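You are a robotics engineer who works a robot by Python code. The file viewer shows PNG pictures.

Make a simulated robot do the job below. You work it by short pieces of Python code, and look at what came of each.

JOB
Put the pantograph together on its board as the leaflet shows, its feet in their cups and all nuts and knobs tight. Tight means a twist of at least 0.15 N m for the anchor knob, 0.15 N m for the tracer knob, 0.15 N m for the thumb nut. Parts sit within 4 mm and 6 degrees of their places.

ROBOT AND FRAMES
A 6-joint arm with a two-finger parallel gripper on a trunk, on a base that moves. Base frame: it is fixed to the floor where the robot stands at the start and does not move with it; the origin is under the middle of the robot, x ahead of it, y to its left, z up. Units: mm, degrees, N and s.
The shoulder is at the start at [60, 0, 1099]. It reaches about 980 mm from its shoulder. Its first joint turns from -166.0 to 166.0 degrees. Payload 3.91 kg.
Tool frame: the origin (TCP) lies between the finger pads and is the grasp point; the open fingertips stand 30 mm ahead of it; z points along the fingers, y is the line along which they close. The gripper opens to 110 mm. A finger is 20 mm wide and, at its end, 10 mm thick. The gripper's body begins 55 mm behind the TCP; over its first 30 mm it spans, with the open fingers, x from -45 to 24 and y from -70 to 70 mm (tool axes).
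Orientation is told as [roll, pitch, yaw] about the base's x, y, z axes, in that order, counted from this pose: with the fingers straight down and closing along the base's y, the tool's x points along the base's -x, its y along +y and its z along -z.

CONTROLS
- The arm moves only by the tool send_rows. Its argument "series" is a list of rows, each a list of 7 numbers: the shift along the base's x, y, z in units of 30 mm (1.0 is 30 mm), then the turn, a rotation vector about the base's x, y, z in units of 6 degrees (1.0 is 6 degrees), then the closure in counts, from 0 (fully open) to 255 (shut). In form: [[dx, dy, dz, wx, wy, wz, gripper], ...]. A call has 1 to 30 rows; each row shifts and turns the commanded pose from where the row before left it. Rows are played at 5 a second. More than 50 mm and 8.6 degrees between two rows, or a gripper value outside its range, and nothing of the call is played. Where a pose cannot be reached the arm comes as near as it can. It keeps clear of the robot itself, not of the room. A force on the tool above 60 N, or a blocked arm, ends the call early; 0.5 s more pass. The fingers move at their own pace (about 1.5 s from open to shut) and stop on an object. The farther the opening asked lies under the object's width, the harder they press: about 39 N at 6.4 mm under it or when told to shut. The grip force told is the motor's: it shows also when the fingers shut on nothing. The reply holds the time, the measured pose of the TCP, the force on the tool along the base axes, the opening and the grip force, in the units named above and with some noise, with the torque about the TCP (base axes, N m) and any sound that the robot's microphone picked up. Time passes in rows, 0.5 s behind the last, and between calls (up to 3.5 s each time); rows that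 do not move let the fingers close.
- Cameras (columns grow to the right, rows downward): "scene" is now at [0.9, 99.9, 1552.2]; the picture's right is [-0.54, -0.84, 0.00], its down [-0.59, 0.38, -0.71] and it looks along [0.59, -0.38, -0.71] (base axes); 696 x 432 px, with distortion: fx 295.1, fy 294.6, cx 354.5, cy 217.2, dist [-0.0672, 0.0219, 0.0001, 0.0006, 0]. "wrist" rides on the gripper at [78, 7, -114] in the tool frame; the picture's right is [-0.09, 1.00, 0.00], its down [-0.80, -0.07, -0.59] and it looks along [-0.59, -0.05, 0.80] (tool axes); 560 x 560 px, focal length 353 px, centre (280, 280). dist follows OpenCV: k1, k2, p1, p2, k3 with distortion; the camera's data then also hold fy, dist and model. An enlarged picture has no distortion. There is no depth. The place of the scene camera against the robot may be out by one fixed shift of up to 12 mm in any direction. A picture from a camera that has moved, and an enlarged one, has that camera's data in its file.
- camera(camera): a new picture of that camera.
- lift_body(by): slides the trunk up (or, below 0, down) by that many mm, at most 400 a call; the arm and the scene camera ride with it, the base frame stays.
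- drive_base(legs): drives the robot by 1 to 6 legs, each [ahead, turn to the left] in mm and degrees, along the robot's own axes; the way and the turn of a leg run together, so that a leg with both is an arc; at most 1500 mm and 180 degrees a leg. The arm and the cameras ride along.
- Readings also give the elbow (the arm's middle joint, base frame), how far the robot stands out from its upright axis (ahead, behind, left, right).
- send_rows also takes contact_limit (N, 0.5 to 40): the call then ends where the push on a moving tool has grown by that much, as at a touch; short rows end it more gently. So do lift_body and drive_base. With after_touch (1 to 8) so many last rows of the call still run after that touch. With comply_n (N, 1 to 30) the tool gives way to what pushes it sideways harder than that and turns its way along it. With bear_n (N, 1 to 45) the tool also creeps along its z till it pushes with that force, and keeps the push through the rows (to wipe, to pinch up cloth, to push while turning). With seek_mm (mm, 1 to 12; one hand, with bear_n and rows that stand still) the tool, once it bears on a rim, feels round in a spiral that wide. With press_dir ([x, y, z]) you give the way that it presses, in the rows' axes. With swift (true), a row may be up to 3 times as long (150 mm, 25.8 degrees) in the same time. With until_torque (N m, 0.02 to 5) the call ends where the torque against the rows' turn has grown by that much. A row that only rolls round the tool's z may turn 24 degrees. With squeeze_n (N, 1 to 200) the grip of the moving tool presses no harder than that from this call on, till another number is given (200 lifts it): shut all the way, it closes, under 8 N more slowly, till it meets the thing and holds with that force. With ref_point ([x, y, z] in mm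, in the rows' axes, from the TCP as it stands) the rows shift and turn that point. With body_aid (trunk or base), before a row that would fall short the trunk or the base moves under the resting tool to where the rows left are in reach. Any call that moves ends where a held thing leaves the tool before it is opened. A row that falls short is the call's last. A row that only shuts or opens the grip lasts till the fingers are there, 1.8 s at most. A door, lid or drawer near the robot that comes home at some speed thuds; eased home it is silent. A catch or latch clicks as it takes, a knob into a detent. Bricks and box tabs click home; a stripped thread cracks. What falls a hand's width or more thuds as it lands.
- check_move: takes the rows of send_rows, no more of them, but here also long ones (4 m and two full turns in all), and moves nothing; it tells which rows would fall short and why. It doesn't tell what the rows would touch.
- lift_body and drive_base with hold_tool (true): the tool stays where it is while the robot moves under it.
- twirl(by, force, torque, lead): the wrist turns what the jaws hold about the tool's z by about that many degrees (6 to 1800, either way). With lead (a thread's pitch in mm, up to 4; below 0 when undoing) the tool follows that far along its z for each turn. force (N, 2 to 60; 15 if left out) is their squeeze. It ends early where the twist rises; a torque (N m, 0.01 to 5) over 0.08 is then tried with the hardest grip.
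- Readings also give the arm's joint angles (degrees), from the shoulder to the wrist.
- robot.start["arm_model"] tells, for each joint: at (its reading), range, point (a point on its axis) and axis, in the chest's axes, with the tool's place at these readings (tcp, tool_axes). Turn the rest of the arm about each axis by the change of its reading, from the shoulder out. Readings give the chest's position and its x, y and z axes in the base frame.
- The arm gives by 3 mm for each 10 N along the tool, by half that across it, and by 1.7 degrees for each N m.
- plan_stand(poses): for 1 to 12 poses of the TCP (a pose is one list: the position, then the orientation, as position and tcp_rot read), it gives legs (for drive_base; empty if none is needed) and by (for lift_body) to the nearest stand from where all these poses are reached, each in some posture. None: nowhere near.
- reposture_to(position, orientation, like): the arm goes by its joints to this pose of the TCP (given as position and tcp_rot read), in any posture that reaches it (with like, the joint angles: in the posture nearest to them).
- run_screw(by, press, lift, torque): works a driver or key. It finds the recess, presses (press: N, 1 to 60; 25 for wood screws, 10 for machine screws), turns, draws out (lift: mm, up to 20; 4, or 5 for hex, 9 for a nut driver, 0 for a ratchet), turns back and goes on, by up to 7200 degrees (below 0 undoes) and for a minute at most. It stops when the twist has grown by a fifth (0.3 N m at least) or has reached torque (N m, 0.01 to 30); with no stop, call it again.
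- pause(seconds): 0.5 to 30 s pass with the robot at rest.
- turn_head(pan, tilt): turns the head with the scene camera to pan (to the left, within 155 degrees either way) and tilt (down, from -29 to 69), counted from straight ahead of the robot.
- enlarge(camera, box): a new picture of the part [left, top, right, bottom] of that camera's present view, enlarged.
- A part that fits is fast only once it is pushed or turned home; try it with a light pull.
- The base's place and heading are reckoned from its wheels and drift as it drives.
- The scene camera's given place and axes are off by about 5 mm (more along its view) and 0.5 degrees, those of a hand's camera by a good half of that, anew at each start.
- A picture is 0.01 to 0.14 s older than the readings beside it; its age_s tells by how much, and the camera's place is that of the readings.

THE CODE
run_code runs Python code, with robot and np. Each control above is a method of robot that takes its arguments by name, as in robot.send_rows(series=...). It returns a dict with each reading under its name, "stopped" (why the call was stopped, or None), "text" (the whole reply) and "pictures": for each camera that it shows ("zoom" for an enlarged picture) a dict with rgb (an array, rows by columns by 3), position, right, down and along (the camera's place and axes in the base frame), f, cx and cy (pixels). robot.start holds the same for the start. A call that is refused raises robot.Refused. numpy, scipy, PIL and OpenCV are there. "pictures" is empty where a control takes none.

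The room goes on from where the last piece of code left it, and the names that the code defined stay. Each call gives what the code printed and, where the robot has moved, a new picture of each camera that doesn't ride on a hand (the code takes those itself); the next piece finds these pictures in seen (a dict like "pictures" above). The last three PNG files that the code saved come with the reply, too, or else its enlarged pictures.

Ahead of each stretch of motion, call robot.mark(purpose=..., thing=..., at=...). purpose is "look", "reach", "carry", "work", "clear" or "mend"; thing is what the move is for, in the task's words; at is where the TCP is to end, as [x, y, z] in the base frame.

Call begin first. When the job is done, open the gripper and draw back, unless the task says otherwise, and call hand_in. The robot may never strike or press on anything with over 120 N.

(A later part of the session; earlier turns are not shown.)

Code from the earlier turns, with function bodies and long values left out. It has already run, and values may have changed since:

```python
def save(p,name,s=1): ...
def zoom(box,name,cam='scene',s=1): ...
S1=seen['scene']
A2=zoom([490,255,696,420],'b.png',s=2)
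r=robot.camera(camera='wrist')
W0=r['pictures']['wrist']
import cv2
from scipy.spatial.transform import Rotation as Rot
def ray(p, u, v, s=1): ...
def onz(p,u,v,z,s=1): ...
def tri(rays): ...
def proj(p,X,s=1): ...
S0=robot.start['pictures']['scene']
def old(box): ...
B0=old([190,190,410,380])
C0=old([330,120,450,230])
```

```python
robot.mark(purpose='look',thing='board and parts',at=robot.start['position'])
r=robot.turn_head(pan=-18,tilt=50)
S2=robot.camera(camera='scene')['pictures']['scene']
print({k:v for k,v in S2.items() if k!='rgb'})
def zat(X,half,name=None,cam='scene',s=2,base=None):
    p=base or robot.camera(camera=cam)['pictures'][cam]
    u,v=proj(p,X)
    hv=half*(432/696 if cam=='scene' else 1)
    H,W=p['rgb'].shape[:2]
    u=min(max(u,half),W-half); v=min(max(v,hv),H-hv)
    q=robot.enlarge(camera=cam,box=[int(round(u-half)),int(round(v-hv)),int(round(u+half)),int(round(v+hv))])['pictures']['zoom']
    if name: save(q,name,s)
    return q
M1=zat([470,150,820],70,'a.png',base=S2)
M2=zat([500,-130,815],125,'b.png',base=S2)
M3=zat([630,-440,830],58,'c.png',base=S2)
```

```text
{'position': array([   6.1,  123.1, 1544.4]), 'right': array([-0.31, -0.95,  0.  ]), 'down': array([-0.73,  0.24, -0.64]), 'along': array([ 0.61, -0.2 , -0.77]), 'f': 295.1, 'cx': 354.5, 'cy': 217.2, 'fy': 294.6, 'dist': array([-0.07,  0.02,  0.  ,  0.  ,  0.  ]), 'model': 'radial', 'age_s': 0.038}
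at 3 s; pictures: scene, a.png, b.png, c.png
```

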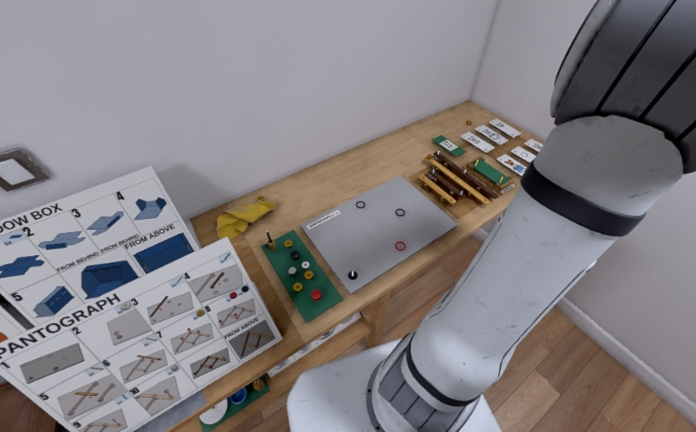

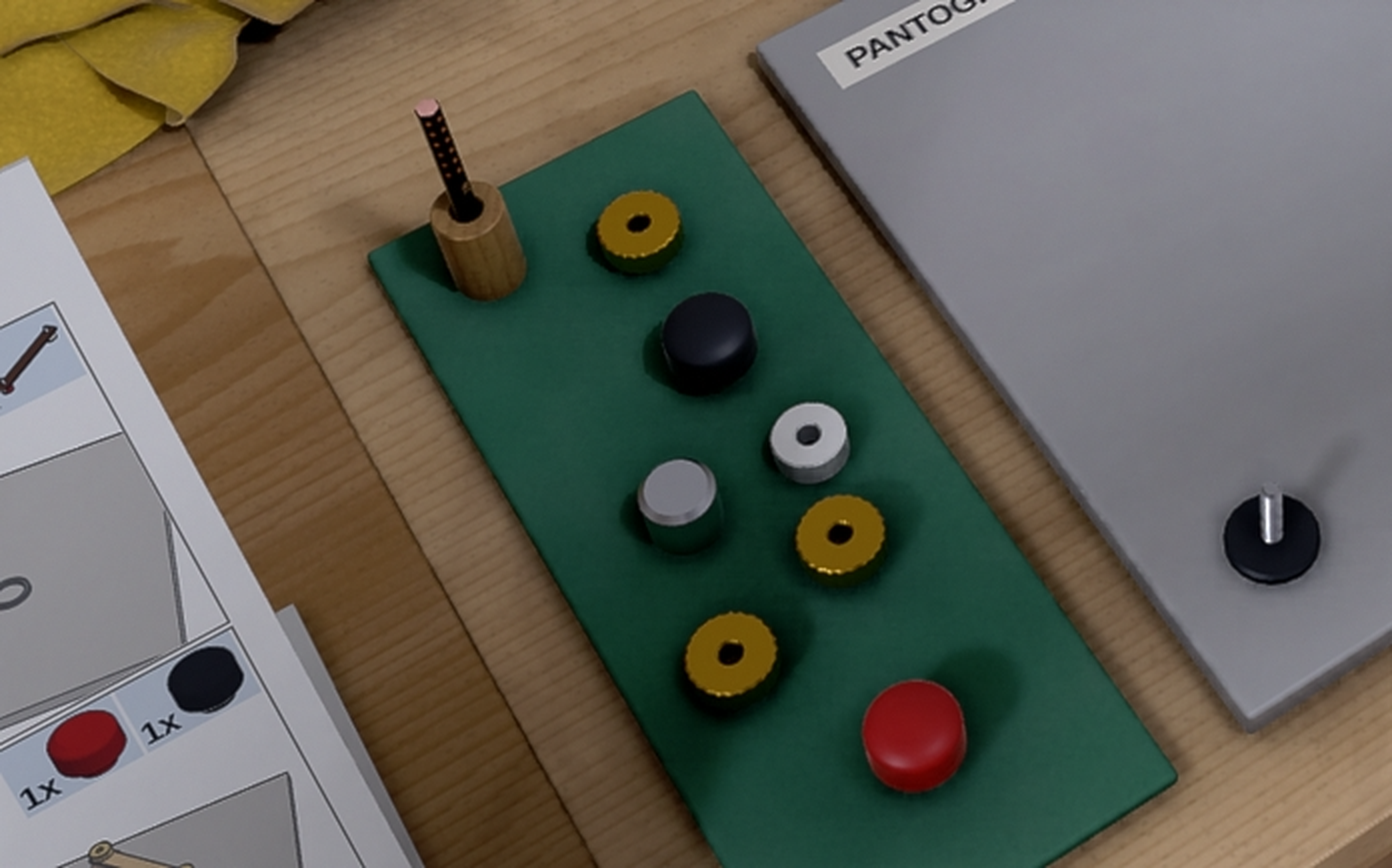

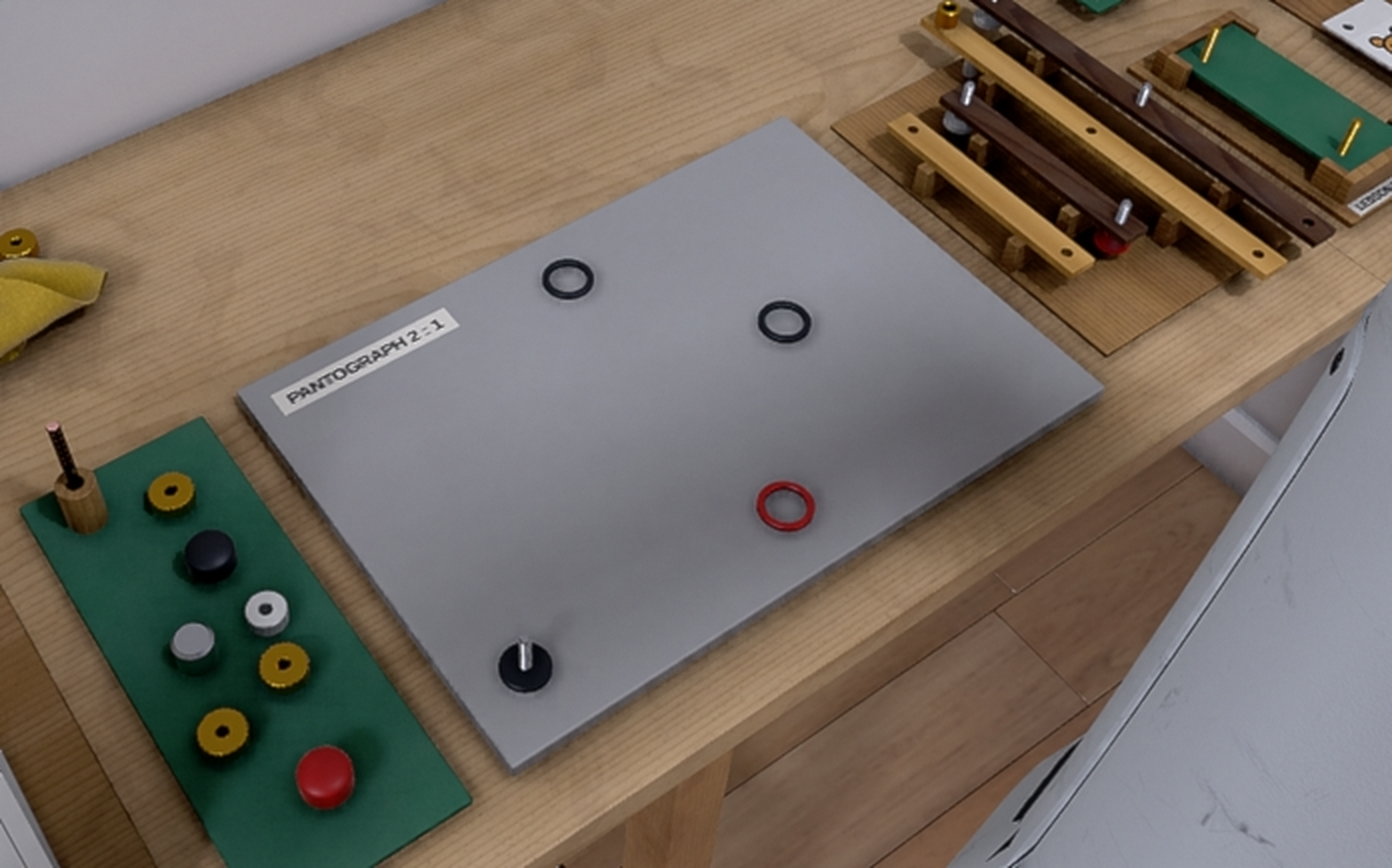

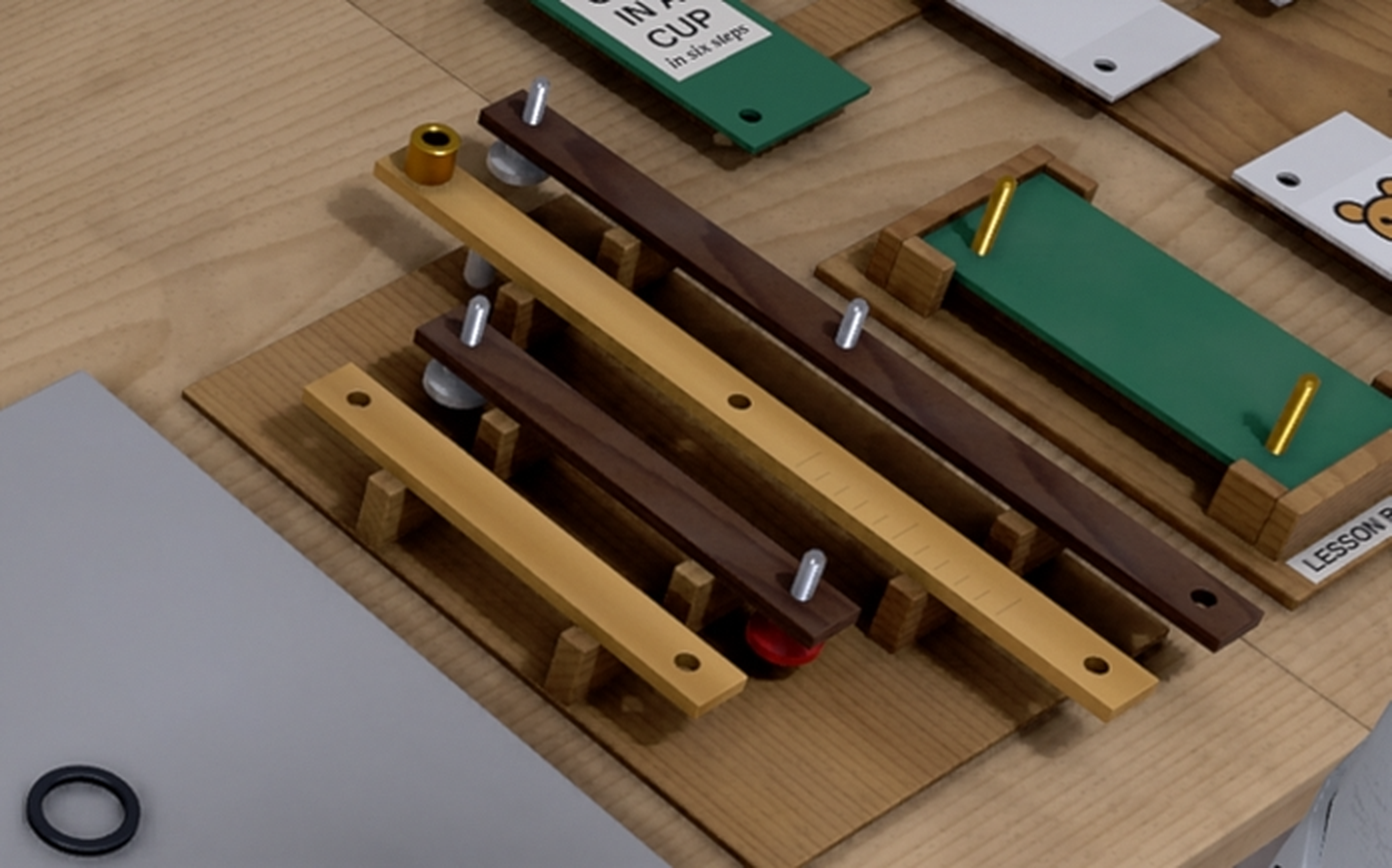

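```python
zb=815
G={}
for n,uv in dict(anchor=(525,667),red=(786,505),r1=(568,278),r2=(784,321),c1=(237,395),c2=(786,118),c3=(1103,386),c4=(513,765)).items():
    G[n]=onz(M2,*uv,zb+(2 if n[0]!='c' else 0),2); print(n,G[n])
d=lambda a,b:(round(np.linalg.norm((G[b]-G[a])[:2]),1),round(np.degrees(np.arctan2(*(G[b]-G[a])[1::-1])),1))
for a,b in [('anchor','r1'),('red','r2'),('r1','r2'),('anchor','red'),('c1','c2'),('c4','c3'),('c4','c1'),('c3','c2')]: print(a,b,d(a,b))
for n,uv in dict(LD_hole=(1204,598),LD_mid=(847,342),LD_end=(533,119),LL_h1=(1097,665),LL_h2=(739,401),LL_sl=(430,170),SD_red=(802,594),SD_w=(471,340),SL_a=(687,662),SL_b=(358,399)).items():
    G[n]=onz(M3,*uv,838,2); print(n,G[n])
for a,b in [('LD_hole','LD_mid'),('LD_mid','LD_end'),('LL_h1','LL_h2'),('LL_h2','LL_sl'),('SD_red','SD_w'),('SL_a','SL_b')]: print(a,b,d(a,b))
for n,uv,z in [('nut3',(638,223),818),('black',(709,332),825),('spacer',(808,435),818),('nut2',(840,533),818),('nut1',(731,653),818),('cap',(677,487),828),('redk',(914,728),828),('pencil',(428,107),890),('pst',(466,208),840)]:
    G[n]=onz(M1,*uv,z,2); print(n,G[n])
for n,a,b,z in [('spacer',(770,437),(847,433),818),('nut',(796,536),(886,530),818),('cap',(638,495),(718,490),826),('red',(862,730),(967,728),826),('black',(662,335),(757,333),824),('stud',(1260,515),(1282,515),828),('base',(1224,537),(1320,537),817)]:
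    print(n,np.linalg.norm(onz(M1,*a,z,2)-onz(M1,*b,z,2)))
print(robot.plan_stand(poses=[[*(G['LD_mid']+[-30,-8,20]),0,0,17],[*(G['LD_mid']+[-30,-8,100]),0,0,17],[*(G['pencil']+[0,0,80]),0,0,17],[*(G['redk']+[0,0,20]),0,0,17]]))
```

```text
anchor [386.92   4.72 817.  ]
red [ 436.97 -160.38  817.  ]
r1 [ 631.8  -101.28  817.  ]
r2 [ 559.14 -212.7   817.  ]
c1 [606.02 108.69 815.  ]
c2 [ 725.78 -287.39  815.  ]
c3 [ 457.93 -369.1   815.  ]
c4 [339.13  26.15 815.  ]
anchor r1 (np.float64(266.8), np.float64(-23.4))
red r2 (np.float64(132.9), np.float64(-23.2))
r1 r2 (np.float64(133.0), np.float64(-123.1))
anchor red (np.float64(172.5), np.float64(-73.1))
c1 c2 (np.float64(413.8), np.float64(-73.2))
c4 c3 (np.float64(412.7), np.float64(-73.3))
c4 c1 (np.float64(279.4), np.float64(17.2))
c3 c2 (np.float64(280.0), np.float64(17.0))
LD_hole [ 517.54 -539.82  838.  ]
LD_mid [ 644.81 -501.64  838.  ]
LD_end [ 771.72 -462.72  838.  ]
LL_h1 [ 504.35 -495.45  838.  ]
LL_h2 [ 631.58 -456.42  838.  ]
LL_sl [ 758.58 -418.62  838.  ]
SD_red [ 554.4  -431.42  838.  ]
SD_w [ 681.15 -392.62  838.  ]
SL_a [ 540.92 -386.53  838.  ]
SL_b [ 667.8 -347.7  838. ]
LD_hole LD_mid (np.float64(132.9), np.float64(16.7))
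LD_mid LD_end (np.float64(132.7), np.float64(17.0))
LL_h1 LL_h2 (np.float64(133.1), np.float64(17.1))
LL_h2 LL_sl (np.float64(132.5), np.float64(16.6))
SD_red SD_w (np.float64(132.6), np.float64(17.0))
SL_a SL_b (np.float64(132.7), np.float64(17.0))
nut3 [548.87 156.3  818.  ]
black [498.39 142.75 825.  ]
spacer [459.49 122.22 818.  ]
nut2 [425.43 120.2  818.  ]
nut1 [398.47 156.5  818.  ]
cap [448.09 160.82 828.  ]
redk [356.63 113.95 828.  ]
pencil [553.44 203.01 890.  ]
pst [553.65 203.12 840.  ]
spacer 22.186230255162435
nut 25.296686333948873
cap 22.40983752116424
red 27.91507011801955
black 27.913772720258656
stud 6.154543369544817
base 27.119034596992538
{'stopped': None, 'text': 'legs: [[0.0, -63.4], [167.7, 0.0], [0.0, 63.4]]\nby: 0.0', 'legs': [[0.0, -63.4], [167.7, 0.0], [0.0, 63.4]], 'by': 0.0, 'pictures': {}}
at 3 s; pictures: scene
```

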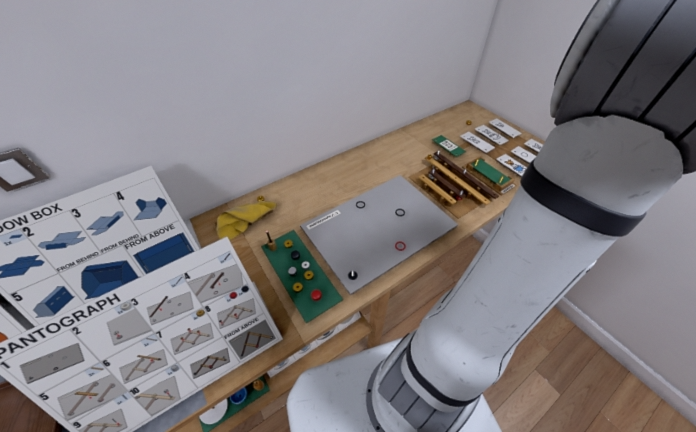

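```python
q=zoom([300,0,560,260],'a.png',cam='wrist',s=2)
n=np.array([np.cos(np.radians(17)),np.sin(np.radians(17)),0]); t=np.array([n[1],-n[0],0])
ut=lambda X:(round(X@n),round(X@t),round(X[2]))
for nm,uv,z in [('leg',(742,180),0),('leg',(765,168),0),('leg2',(268,382),0),('edge',(700,400),805),('edge',(1100,275),805)]:
    X=onz(W0,*uv,z,2);print(nm,X,ut(X))
for z in (20,60,150):
  for uv in [(680,0),(700,50),(760,80),(900,70),(1020,55),(1075,0)]:
    X=onz(W0,*uv,z,2);print('base',X,np.linalg.norm(X[:2]))
for z in (100,200,300,400):
    print('shelf',ut(onz(W0,1120,108,z,2)),ut(onz(W0,850,208,z,2)),ut(onz(S2,375,335,z)),ut(onz(S1,210,300,z)))
for uv in [(288,400),(297,373),(340,355),(400,340)]:
    X=onz(S2,*uv,900);print('chest',X,np.linalg.norm(X[:2]))
print(ut(onz(S2,282,340,805)))
```

```text
leg [ 390.9  -114.87    0.  ] (340, 224, 0)
leg [377.48 -80.92   0.  ] (337, 188, 0)
leg2 [ 645.63 -951.31    0.  ] (339, 1099, 0)
edge [ 382.63 -306.72  805.  ] (276, 405, 805)
edge [326.2  -82.38 805.  ] (288, 174, 805)
base [ 164.29 -215.75   20.  ] 271.18032721242804
base [ 221.17 -187.47   20.  ] 289.93732611442636
base [ 263.09 -102.09   20.  ] 282.20319865043933
base [268.43  92.43  20.  ] 283.89787445560074
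base [265.44 254.84  20.  ] 367.9733489064093
base [210.23 310.24  20.  ] 374.7623354714743
base [ 165.2  -221.16   60.  ] 276.050729551769
base [ 220.19 -193.83   60.  ] 293.3496678977728
base [ 260.72 -111.27   60.  ] 283.4736136224702
base [265.88  76.78  60.  ] 276.7475475561424
base [262.99 233.8   60.  ] 351.89476132761865
base [209.62 287.36  60.  ] 355.69120428896224
base [ 167.25 -233.34  150.  ] 287.09087145941817
base [ 217.99 -208.12  150.  ] 301.3875813225663
base [ 255.39 -131.95  150.  ] 287.45890257325374
base [260.15  41.58 150.  ] 263.452139587207
base [257.49 186.46 150.  ] 317.91196535944704
base [208.23 235.89 150.  ] 314.64700141536525
shelf (424, -251, 100) (412, 104, 100) (368, 233, 100) (426, -1114, 100)
shelf (393, -191, 200) (382, 132, 200) (345, 209, 200) (401, -1050, 200)
shelf (361, -132, 300) (352, 160, 300) (323, 184, 300) (375, -986, 300)
shelf (330, -72, 400) (322, 188, 400) (300, 160, 400) (349, -922, 400)
chest [125.07 218.04 900.  ] 251.3636035179799
chest [167.18 191.98 900.  ] 254.56286318310387
chest [174.38 100.11 900.  ] 201.0720154305557
chest [164.06 -29.99 900.  ] 166.77772673055327
(329, -132, 805)
at 3 s; pictures: a.png
```

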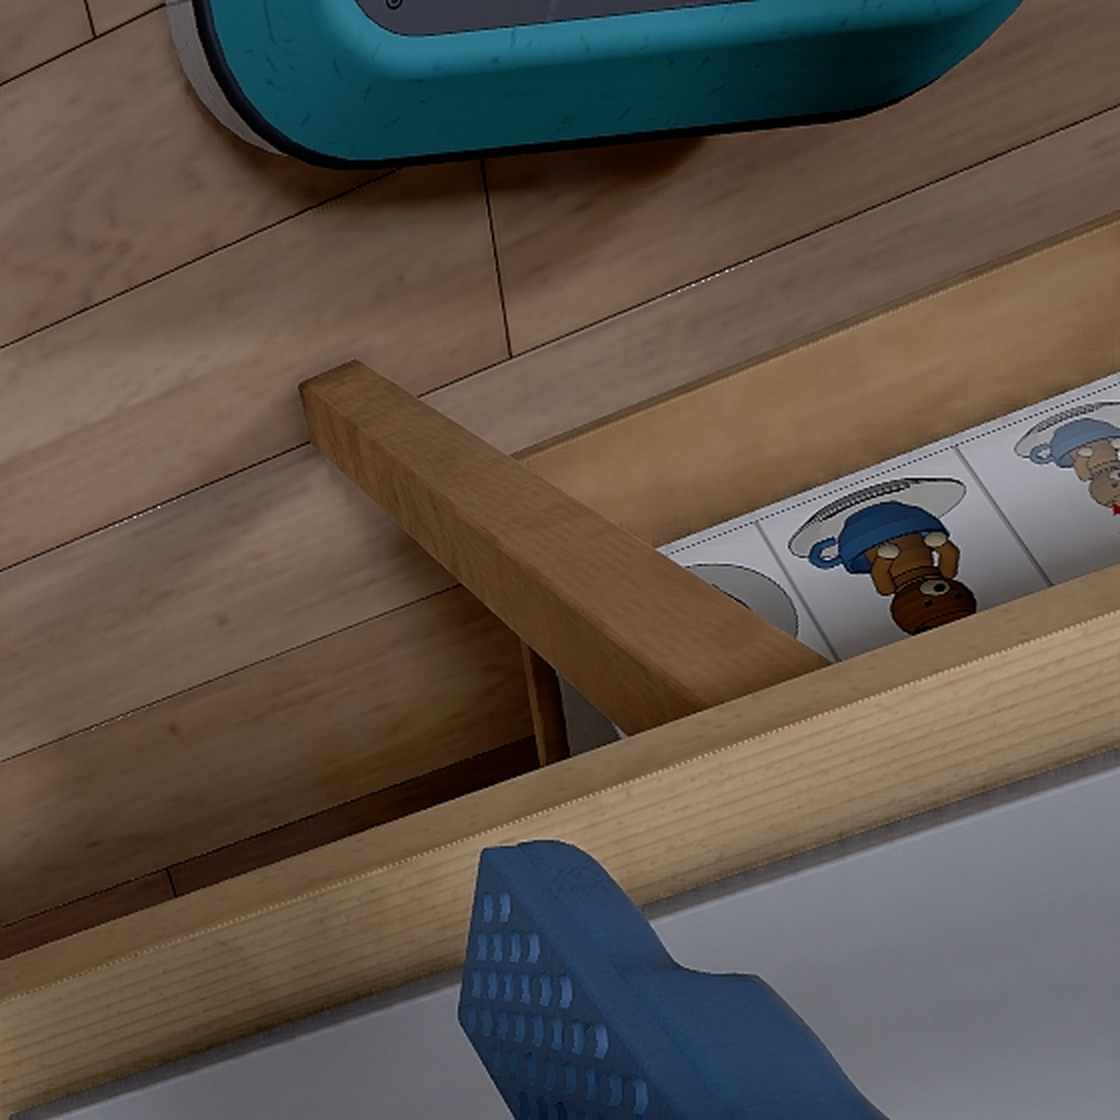

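```python
robot.mark(purpose='reach',thing='stand between the parts mat and the bar rack',at=[310,-572,1110])
r=robot.drive_base(legs=[[0,-78],[190,0],[0,78]]); print(r['text'])
if not r['stopped']:
    robot.mark(purpose='look',thing='board and parts',at=r['position'])
    r=robot.turn_head(pan=-4,tilt=54)
last=r
```

```text
clock: 12.6
position: [297.8, -585.3, 1110.2]
tcp_rot: [0.0, 0.1, -1.3]
wrist_force: [1.2, -0.5, -0.1]
moment: [0.0, 0.0, -0.01]
width: 109.9
grasp_force: 0.1
joint angles: [61.4, 10.3, 0.0, 112.8, 0.0, 56.9, -61.4]
elbow: [147.4, -291.1, 1485.2]
trunk travel left (down, up): [-524.0, 86.0]
robot x, y, heading: [32.6, -192.3, -1.4]
stands out: [325.0, 260.0, 263.0, 456.0]
chest position: [35.5, -193.6, 1099.3]
chest axes: [[0.9997, -0.0227, -0.0002], [0.0227, 0.9997, 0.0001], [0.0002, -0.0001, 1.0]]
head pan, tilt: [-18.0, 50.1]
at 14 s; pictures: scene
```

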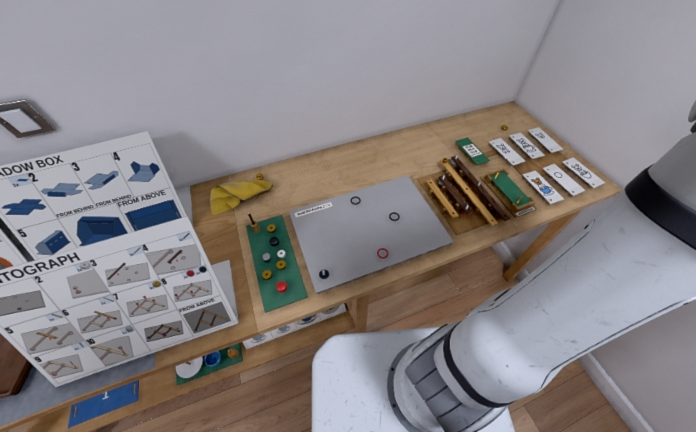

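```python
S3=robot.camera(camera='scene')['pictures']['scene']
print({k:v for k,v in S3.items() if k!='rgb'}); print(last['text'])
N1=zat([470,150,830],88,'a.png',base=S3)
N2=zat([500,-130,815],110,'b.png',base=S3)
N3=zat([620,-440,835],64,'c.png',base=S3)
```

```text
{'position': array([  44.9,  -49.7, 1538.6]), 'right': array([-0.09, -1.  ,  0.  ]), 'down': array([-0.81,  0.07, -0.59]), 'along': array([ 0.59, -0.05, -0.81]), 'f': 295.1, 'cx': 354.5, 'cy': 217.2, 'fy': 294.6, 'dist': array([-0.07,  0.02,  0.  ,  0.  ,  0.  ]), 'model': 'radial', 'age_s': 0.043}
clock: 13.8
position: [298.0, -585.0, 1110.2]
tcp_rot: [0.0, 0.1, -1.3]
wrist_force: [-0.7, -0.6, 0.1]
moment: [-0.01, -0.04, 0.0]
width: 109.9
grasp_force: 0.1
joint angles: [61.4, 10.3, 0.0, 112.8, 0.0, 56.9, -61.4]
elbow: [147.4, -291.1, 1485.2]
trunk travel left (down, up): [-524.0, 86.0]
robot x, y, heading: [32.5, -192.2, -1.4]
stands out: [325.0, 260.0, 263.0, 456.0]
chest position: [35.3, -193.6, 1099.3]
chest axes: [[0.9998, -0.022, -0.0001], [0.022, 0.9998, 0.0], [0.0001, 0.0, 1.0]]
head pan, tilt: [-4.0, 54.0]
at 14 s; pictures: a.png, b.png, c.png
```

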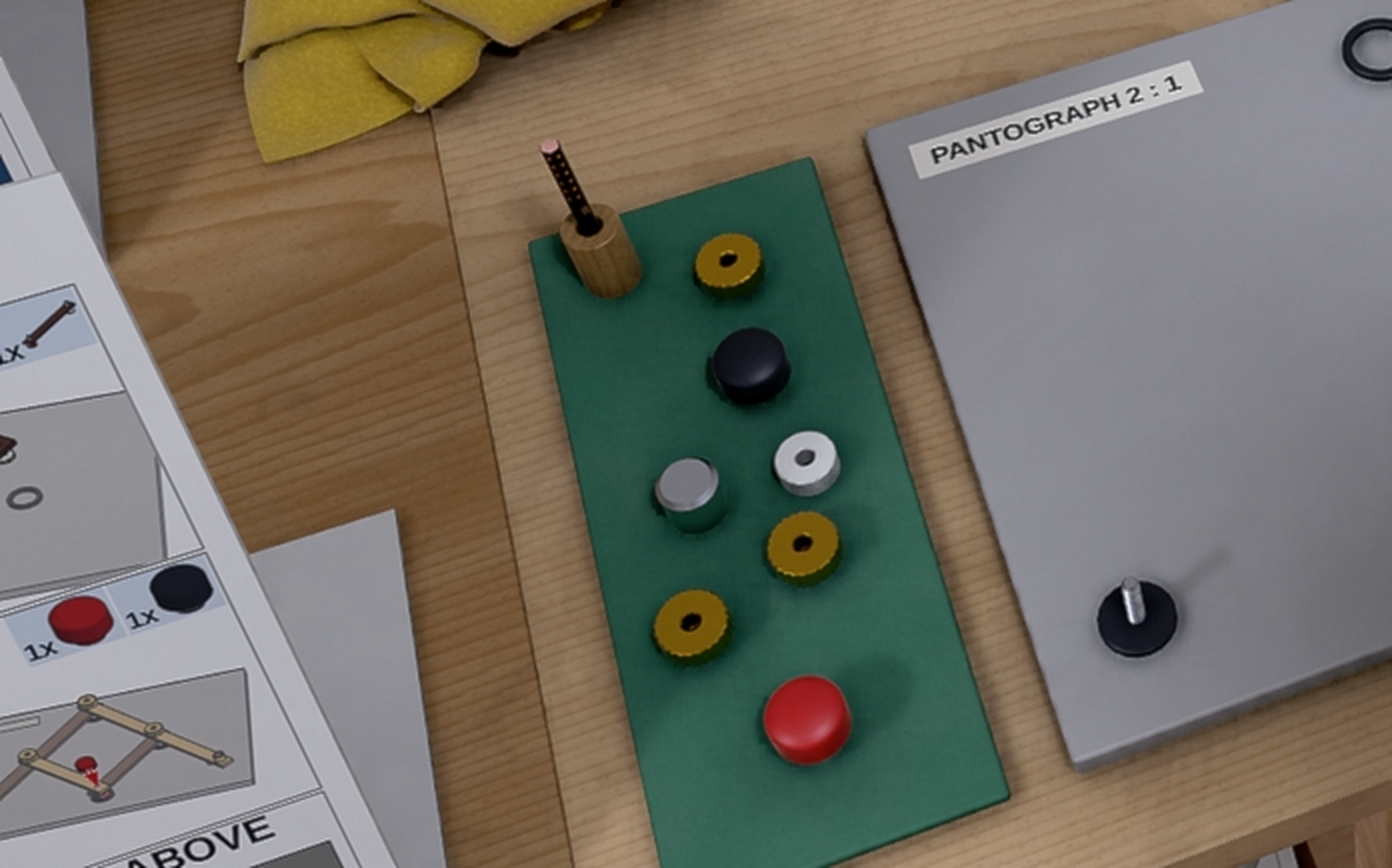

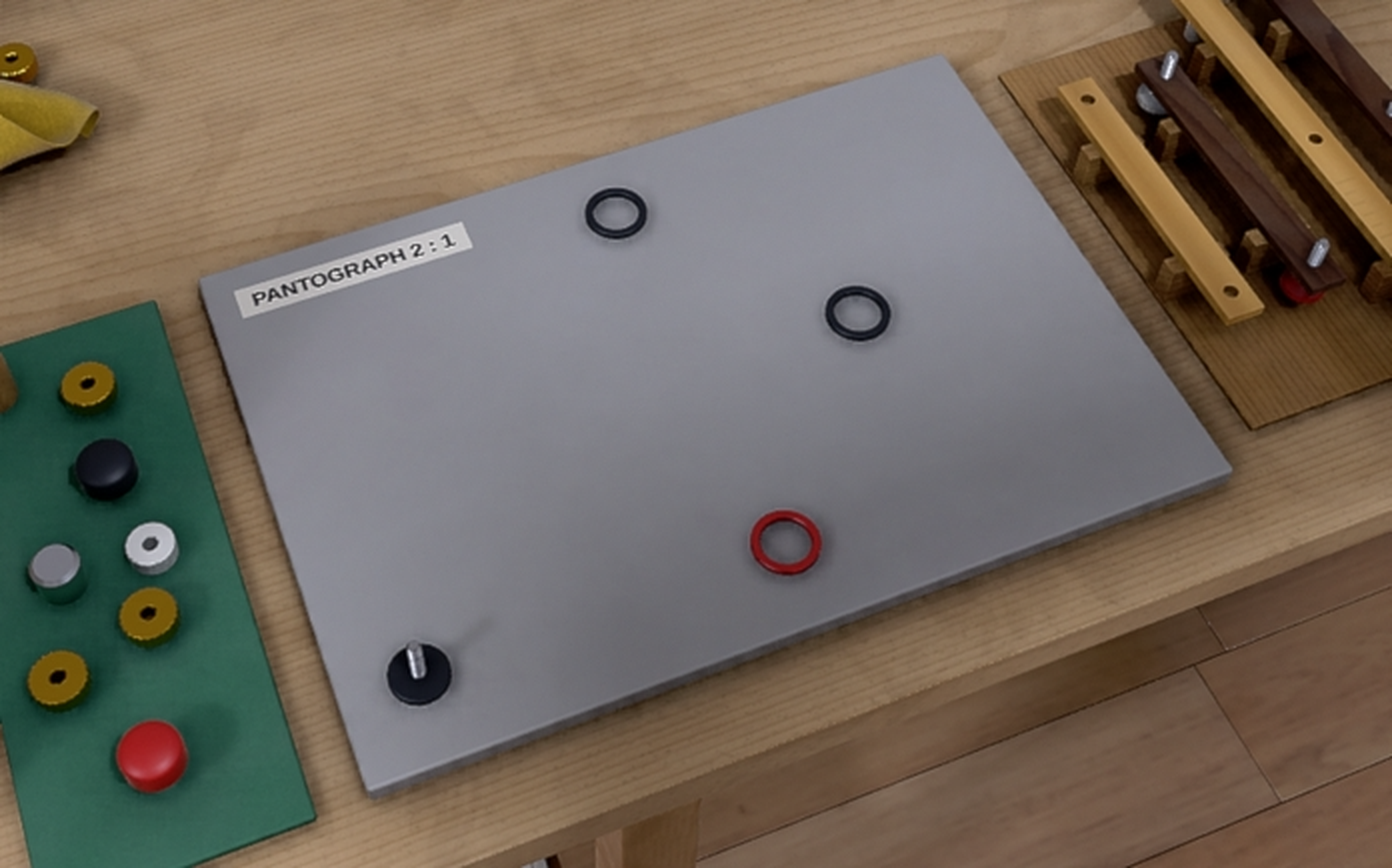

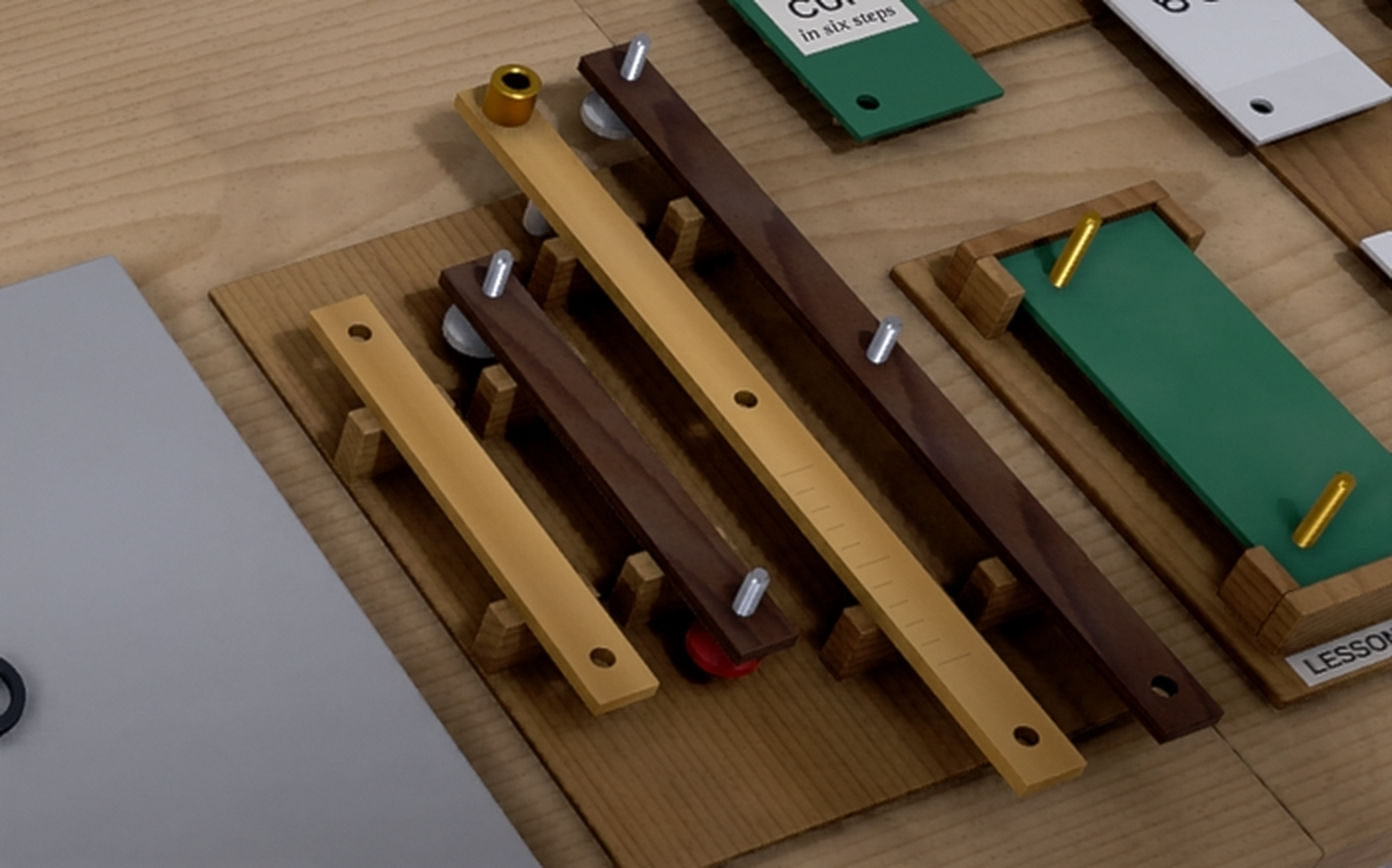

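```python
o2=dict(anchor=(525,667),red=(786,505),r1=(568,278),r2=(784,321),c1=(237,395),c2=(786,118),c3=(1103,386),c4=(513,765))
n2=dict(anchor=(419,673),red=(786,541),r1=(616,212),r2=(858,312),c1=(200,279),c2=(944,55),c3=(1232,466),c4=(369,790))
for k in o2: print(k,tri([ray(M2,*o2[k],2),ray(N2,*n2[k],2)]),onz(N2,*n2[k],G[k][2],2)-G[k])
o3=dict(LD_hole=(1204,598),LD_mid=(847,342),LD_end=(533,119),LL_h1=(1097,665),LL_h2=(739,401),SD_red=(802,594),SD_w=(471,340),SL_a=(687,662),SL_b=(358,399))
n3=dict(LD_hole=(1164,686),LD_mid=(877,356),LD_end=(631,73),LL_h1=(1026,736),LL_h2=(745,399),SD_red=(743,608),SD_w=(493,290),SL_a=(602,657),SL_b=(358,332))
for k in o3: print(k,tri([ray(M3,*o3[k],2),ray(N3,*n3[k],2)]),onz(N3,*n3[k],G[k][2],2)-G[k])
o1=dict(nut3=(638,223),spacer=(808,435),nut2=(840,533),nut1=(731,653),cap=(677,487),pencil=(428,107),pst=(466,208),m1=(695,91),m2=(369,253),m3=(1177,773),atop=(1270,488))
n1=dict(nut3=(728,260),spacer=(805,457),nut2=(802,543),nut1=(690,622),cap=(686,482),pencil=(550,147),pst=(590,225),m1=(810,156),m2=(528,243),m3=(1010,795),atop=(1130,583))
for k in o1: print(k,tri([ray(M1,*o1[k],2),ray(N1,*n1[k],2)]))
```

```text
anchor (array([397.83,   1.44, 796.65]), [0.23, 0.23]) [ 1.48 -4.64  0.  ]
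red (array([ 447.63, -167.63,  798.43]), [0.3, 0.3]) [ 0.22 -4.32  0.  ]
r1 (array([ 653.08, -109.01,  791.89]), [0.24, 0.24]) [ 0.54 -5.77  0.  ]
r2 (array([ 577.06, -223.89,  792.67]), [0.47, 0.47]) [ 0.01 -5.53  0.  ]
c1 (array([635.82, 108.16, 780.58]), [1.16, 1.16]) [ 4.35 -7.41  0.  ]
c2 (array([ 757.75, -305.67,  782.46]), [0.09, 0.09]) [ 1.17 -7.27  0.  ]
c3 (array([ 473.04, -386.04,  789.84]), [0.41, 0.41]) [ 0.28 -5.64  0.  ]
c4 (array([346.19,  23.94, 798.72]), [0.34, 0.34]) [ 0.08 -3.91  0.  ]
LD_hole (array([ 533.94, -562.7 ,  813.33]), [1.22, 1.22]) [-1.62 -5.28  0.  ]
LD_mid (array([ 669.04, -526.29,  809.75]), [1.0, 1.0]) [-1.21 -5.98  0.  ]
LD_end (array([ 807.91, -490.87,  803.73]), [0.66, 0.66]) [-0.3  -7.42  0.  ]
LL_h1 (array([ 519.27, -515.42,  814.94]), [1.14, 1.14]) [-1.48 -5.03  0.  ]
LL_h2 (array([ 655.1 , -479.11,  809.99]), [0.99, 0.99]) [-1.17 -6.03  0.  ]
SD_red (array([ 572.56, -450.7 ,  813.2 ]), [0.87, 0.87]) [-0.89 -5.48  0.  ]
SD_w (array([ 709.64, -414.84,  807.32]), [0.61, 0.61]) [-0.19 -6.81  0.  ]
SL_a (array([ 558.37, -403.96,  813.64]), [0.8, 0.8]) [-0.72 -5.47  0.  ]
SL_b (array([ 692.73, -365.83,  810.59]), [0.55, 0.55]) [-0.16 -6.17  0.  ]
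nut3 (array([566.56, 157.4 , 794.61]), [0.18, 0.18])
spacer (array([474.41, 122.26, 794.82]), [0.39, 0.39])
nut2 (array([436.  , 120.19, 800.3 ]), [0.31, 0.31])
nut1 (array([407.86, 157.35, 801.49]), [0.43, 0.43])
cap (array([461.26, 161.96, 806.94]), [0.15, 0.15])
pencil (array([570.99, 205.58, 869.17]), [0.1, 0.1])
pst (array([573.08, 205.97, 815.57]), [0.35, 0.35])
m1 (array([624.51, 130.88, 781.41]), [0.76, 0.76])
m2 (array([590.21, 241.36, 783.1 ]), [0.31, 0.31])
m3 (array([340.16,  47.15, 788.78]), [0.14, 0.14])
atop (array([397.66,   1.5 , 825.04]), [0.14, 0.14])
at 14 s; pictures: none, as the robot has not moved
```

```python
print('leaflet corner',tri([ray(M1,25,158,2),ray(N1,62,173,2)]))
from scipy.interpolate import PchipInterpolator
from scipy.ndimage import map_coordinates, gaussian_filter
R0=np.diag([-1.,1,-1])
def Rof(rpy): return Rot.from_euler('xyz',rpy,degrees=True)
def cnt(w): return float(np.clip(255*(1-w/110.),0,255))
grip=0.0
def brief(r):
    print('pos',r['position'],'rot',r['tcp_rot'],'F',r['wrist_force'],'M',r['moment'],'w',r['width'],'gf',r['grasp_force'],'t',r['clock'],'stop',r['stopped'])
    known=('clock','position','tcp_rot','wrist_force','moment','width','grasp_force','joint angles','elbow','trunk travel','robot x','stands out','chest ','head pan')
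    for l in r['text'].split('\n'):
        if l.strip() and not l.startswith(known): print('   >',l)
def send(rows,show=True,**k):
    global last
    rows=[[float(x) for x in r_] for r_ in rows]
    last=robot.send_rows(series=rows,**k)
    if show: brief(last)
    return last
def plan(pts,yaw=None,w=None,v=42,acc=14,rad=25,wspan=(0,1),yspan=(0,1),rp=(0,0),start=None,wmax=8.0):
    """rows for a rounded path through pts with eased speed; yaw and opening change on the way"""
    st=start or last
    P=[np.array(st['position'],float)]+[np.array(p,float) for p in pts]
    Q=[P[0]]
    for i in range(1,len(P)-1):
        a,b,c=P[i-1],P[i],P[i+1]; la,lc=np.linalg.norm(a-b),np.linalg.norm(c-b)
        ra=min(rad,la*0.5); rc=min(rad,lc*0.5)
        p0=b+(a-b)/max(la,1e-6)*ra; p2=b+(c-b)/max(lc,1e-6)*rc
        for s in np.linspace(0,1,12): Q.append((1-s)**2*p0+2*s*(1-s)*b+s*s*p2)
    Q.append(P[-1]); Q=np.array(Q)
    S=np.r_[0,np.cumsum(np.linalg.norm(np.diff(Q,axis=0),axis=1)+1e-9)]; L=S[-1]
    r0=np.array(st['tcp_rot'],float); r1=np.array([rp[0],rp[1],r0[2] if yaw is None else yaw],float)
    ang=np.abs(r1-r0).max()
    vm=min(v/L, wmax*(yspan[1]-yspan[0])/max(ang,1e-6)); am=vm*acc/v
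    N=1
    while True:
        k=np.arange(N); sp=np.minimum(vm,am*np.minimum(k+0.7,N-k-0.3))
        if sp.sum()>=1: break
        N+=1
    s=np.r_[0,np.cumsum(sp/sp.sum())]
    X=np.stack([np.interp(s*L,S,Q[:,i]) for i in range(3)],1)
    fy=np.clip((s-yspan[0])/(yspan[1]-yspan[0]),0,1); fw=np.clip((s-wspan[0])/(wspan[1]-wspan[0]),0,1)
    Rs=[Rof(r0+(r1-r0)*f) for f in fy]
    g1=grip if w is None else cnt(w)
    return [[*((X[i+1]-X[i])/30),*((Rs[i+1]*Rs[i].inv()).as_rotvec(degrees=True)/6),(g1 if fw[i+1]>0 else grip)] for i in range(N)]
def go(pts,yaw=None,w=None,kw={},still=0,**k):
    global grip
    rows=plan(pts,yaw,w,**k); grip=rows[-1][6]
    rows+=[[0]*6+[grip]]*still
    for i in range(0,len(rows),30):
        r=send(rows[i:i+30],**kw)
        if r['stopped']: break
    return r
SN=[]
def mosaic(box=(0,0,560,350),k=4):
    base=robot.camera(camera='wrist')['pictures']['wrist']
    T=560//k; W=(box[2]-box[0])*k; H=(box[3]-box[1])*k
    out=dict(base); out['f']=base['f']*k; out['cx']=(base['cx']-box[0])*k; out['cy']=(base['cy']-box[1])*k
    img=np.zeros((H,W,3),np.uint8); ps=[]
    for y in range(box[1],box[3],T):
        for x in range(box[0],box[2],T):
            x_=min(x,560-T); y_=min(y,560-T)
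            q=robot.enlarge(camera='wrist',box=[x_,y_,x_+T,y_+T])['pictures']['zoom']; ps.append(q)
            a=out['f']/q['f']
            A=np.array([[a,0,out['cx']-0.5-a*(q['cx']-0.5)],[0,a,out['cy']-0.5-a*(q['cy']-0.5)]])
            w_=cv2.warpAffine(q['rgb'],A,(W,H),flags=cv2.INTER_CUBIC,borderMode=cv2.BORDER_REPLICATE)
            sl=np.s_[(y-box[1])*k:(y+T-box[1])*k,(x-box[0])*k:(x+T-box[0])*k]; img[sl]=w_[sl]
    out['rgb']=img; out['base']=base; out['tcp']=np.array(last['position']); out['rot']=np.array(last['tcp_rot']); out['w']=last['width']
    SN.append(out); print('snap',len(SN)-1,'tile',ps[0]['rgb'].shape,ps[0]['f'],ps[0]['cx'],'pos spread',np.std([q['position'] for q in ps],0))
    return out
robot.mark(purpose='reach',thing='spacer',at=[460,118,840])
go([[400,-215,1000]],yaw=-10,w=70)
import time; t0=time.time()
m=mosaic(); save(m,'a.png',0.625); print(time.time()-t0)
```

```text
leaflet corner (array([ 435.25,  267.47, 1046.33]), [0.16, 0.16])
pos [398.8, -216.6, 998.9] rot [0.2, -0.2, -9.9] F [-1.4, 0.5, 0.3] M [0.0, -0.01, 0.03] w 70.1 gf 0.0 t 16.7 stop None
   > joints allow a turn about the tool's z of: [160.0, -180.0]
snap 0 tile (560, 560, 3) 1413.1 1120.0 pos spread [0. 0. 0.]
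9.567803144454956
at 17 s; pictures: scene, a.png
```

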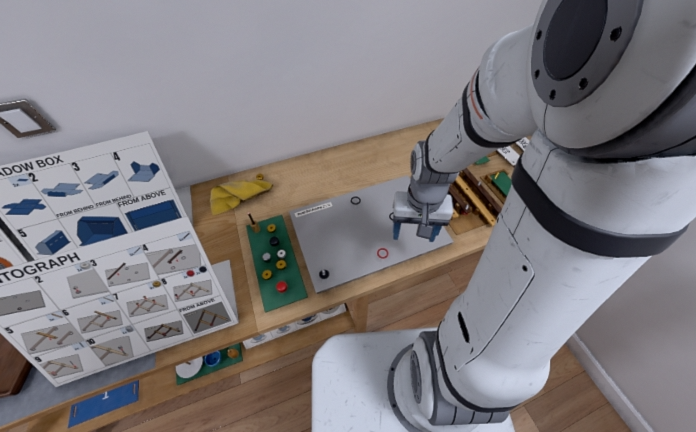

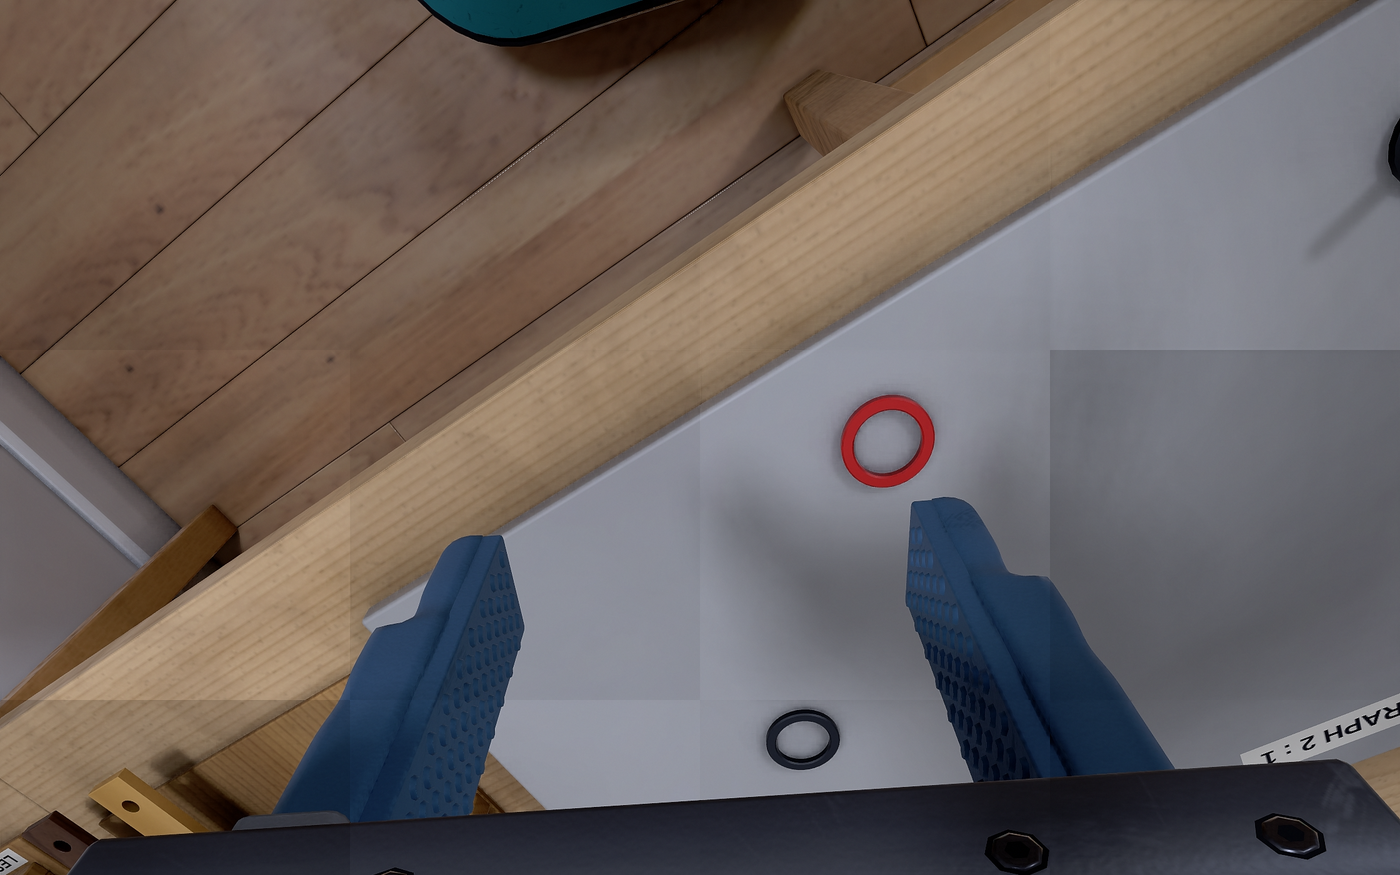

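```python
s=0.625
for k,a in dict(red=(888,441),r2=(803,739),c3=(364,626)).items(): print(k,tri([ray(SN[0],*a,s),ray(N2,*n2[k],2)]))
for k,a in dict(LL_h1=(130,807),LD_hole=(61,846)).items(): print(k,tri([ray(SN[0],*a,s),ray(N3,*n3[k],2)]))
F0=zat(np.array(last['position'])+[0,0,20],58,'b.png',base=S3); F0['tcp']=np.array(last['position']);F0['rot']=np.array(last['tcp_rot']);F0['w']=last['width']
go([[435,-10,945]],yaw=-18,w=45)
m=mosaic(); save(m,'a.png',0.625)
```

```text
red (array([ 443.58, -163.98,  813.19]), [4.12, 4.12])
r2 (array([ 541.48, -213.11,  845.86]), [2.69, 2.69])
c3 (array([ 484.14, -394.73,  775.06]), [3.02, 3.02])
LL_h1 (array([ 513.42, -507.04,  829.52]), [4.2, 4.2])
LD_hole (array([ 525.59, -551.28,  830.73]), [4.0, 4.0])
pos [435.8, -7.7, 945.8] rot [-0.1, -0.1, -18.3] F [0.7, -0.6, 0.4] M [0.01, 0.02, -0.04] w 44.8 gf 0.1 t 19.0 stop None
   > joints allow a turn about the tool's z of: [120.0, -220.0]
snap 1 tile (560, 560, 3) 1413.1 1120.0 pos spread [0. 0. 0.]
at 19 s; pictures: scene, b.png, a.png
```

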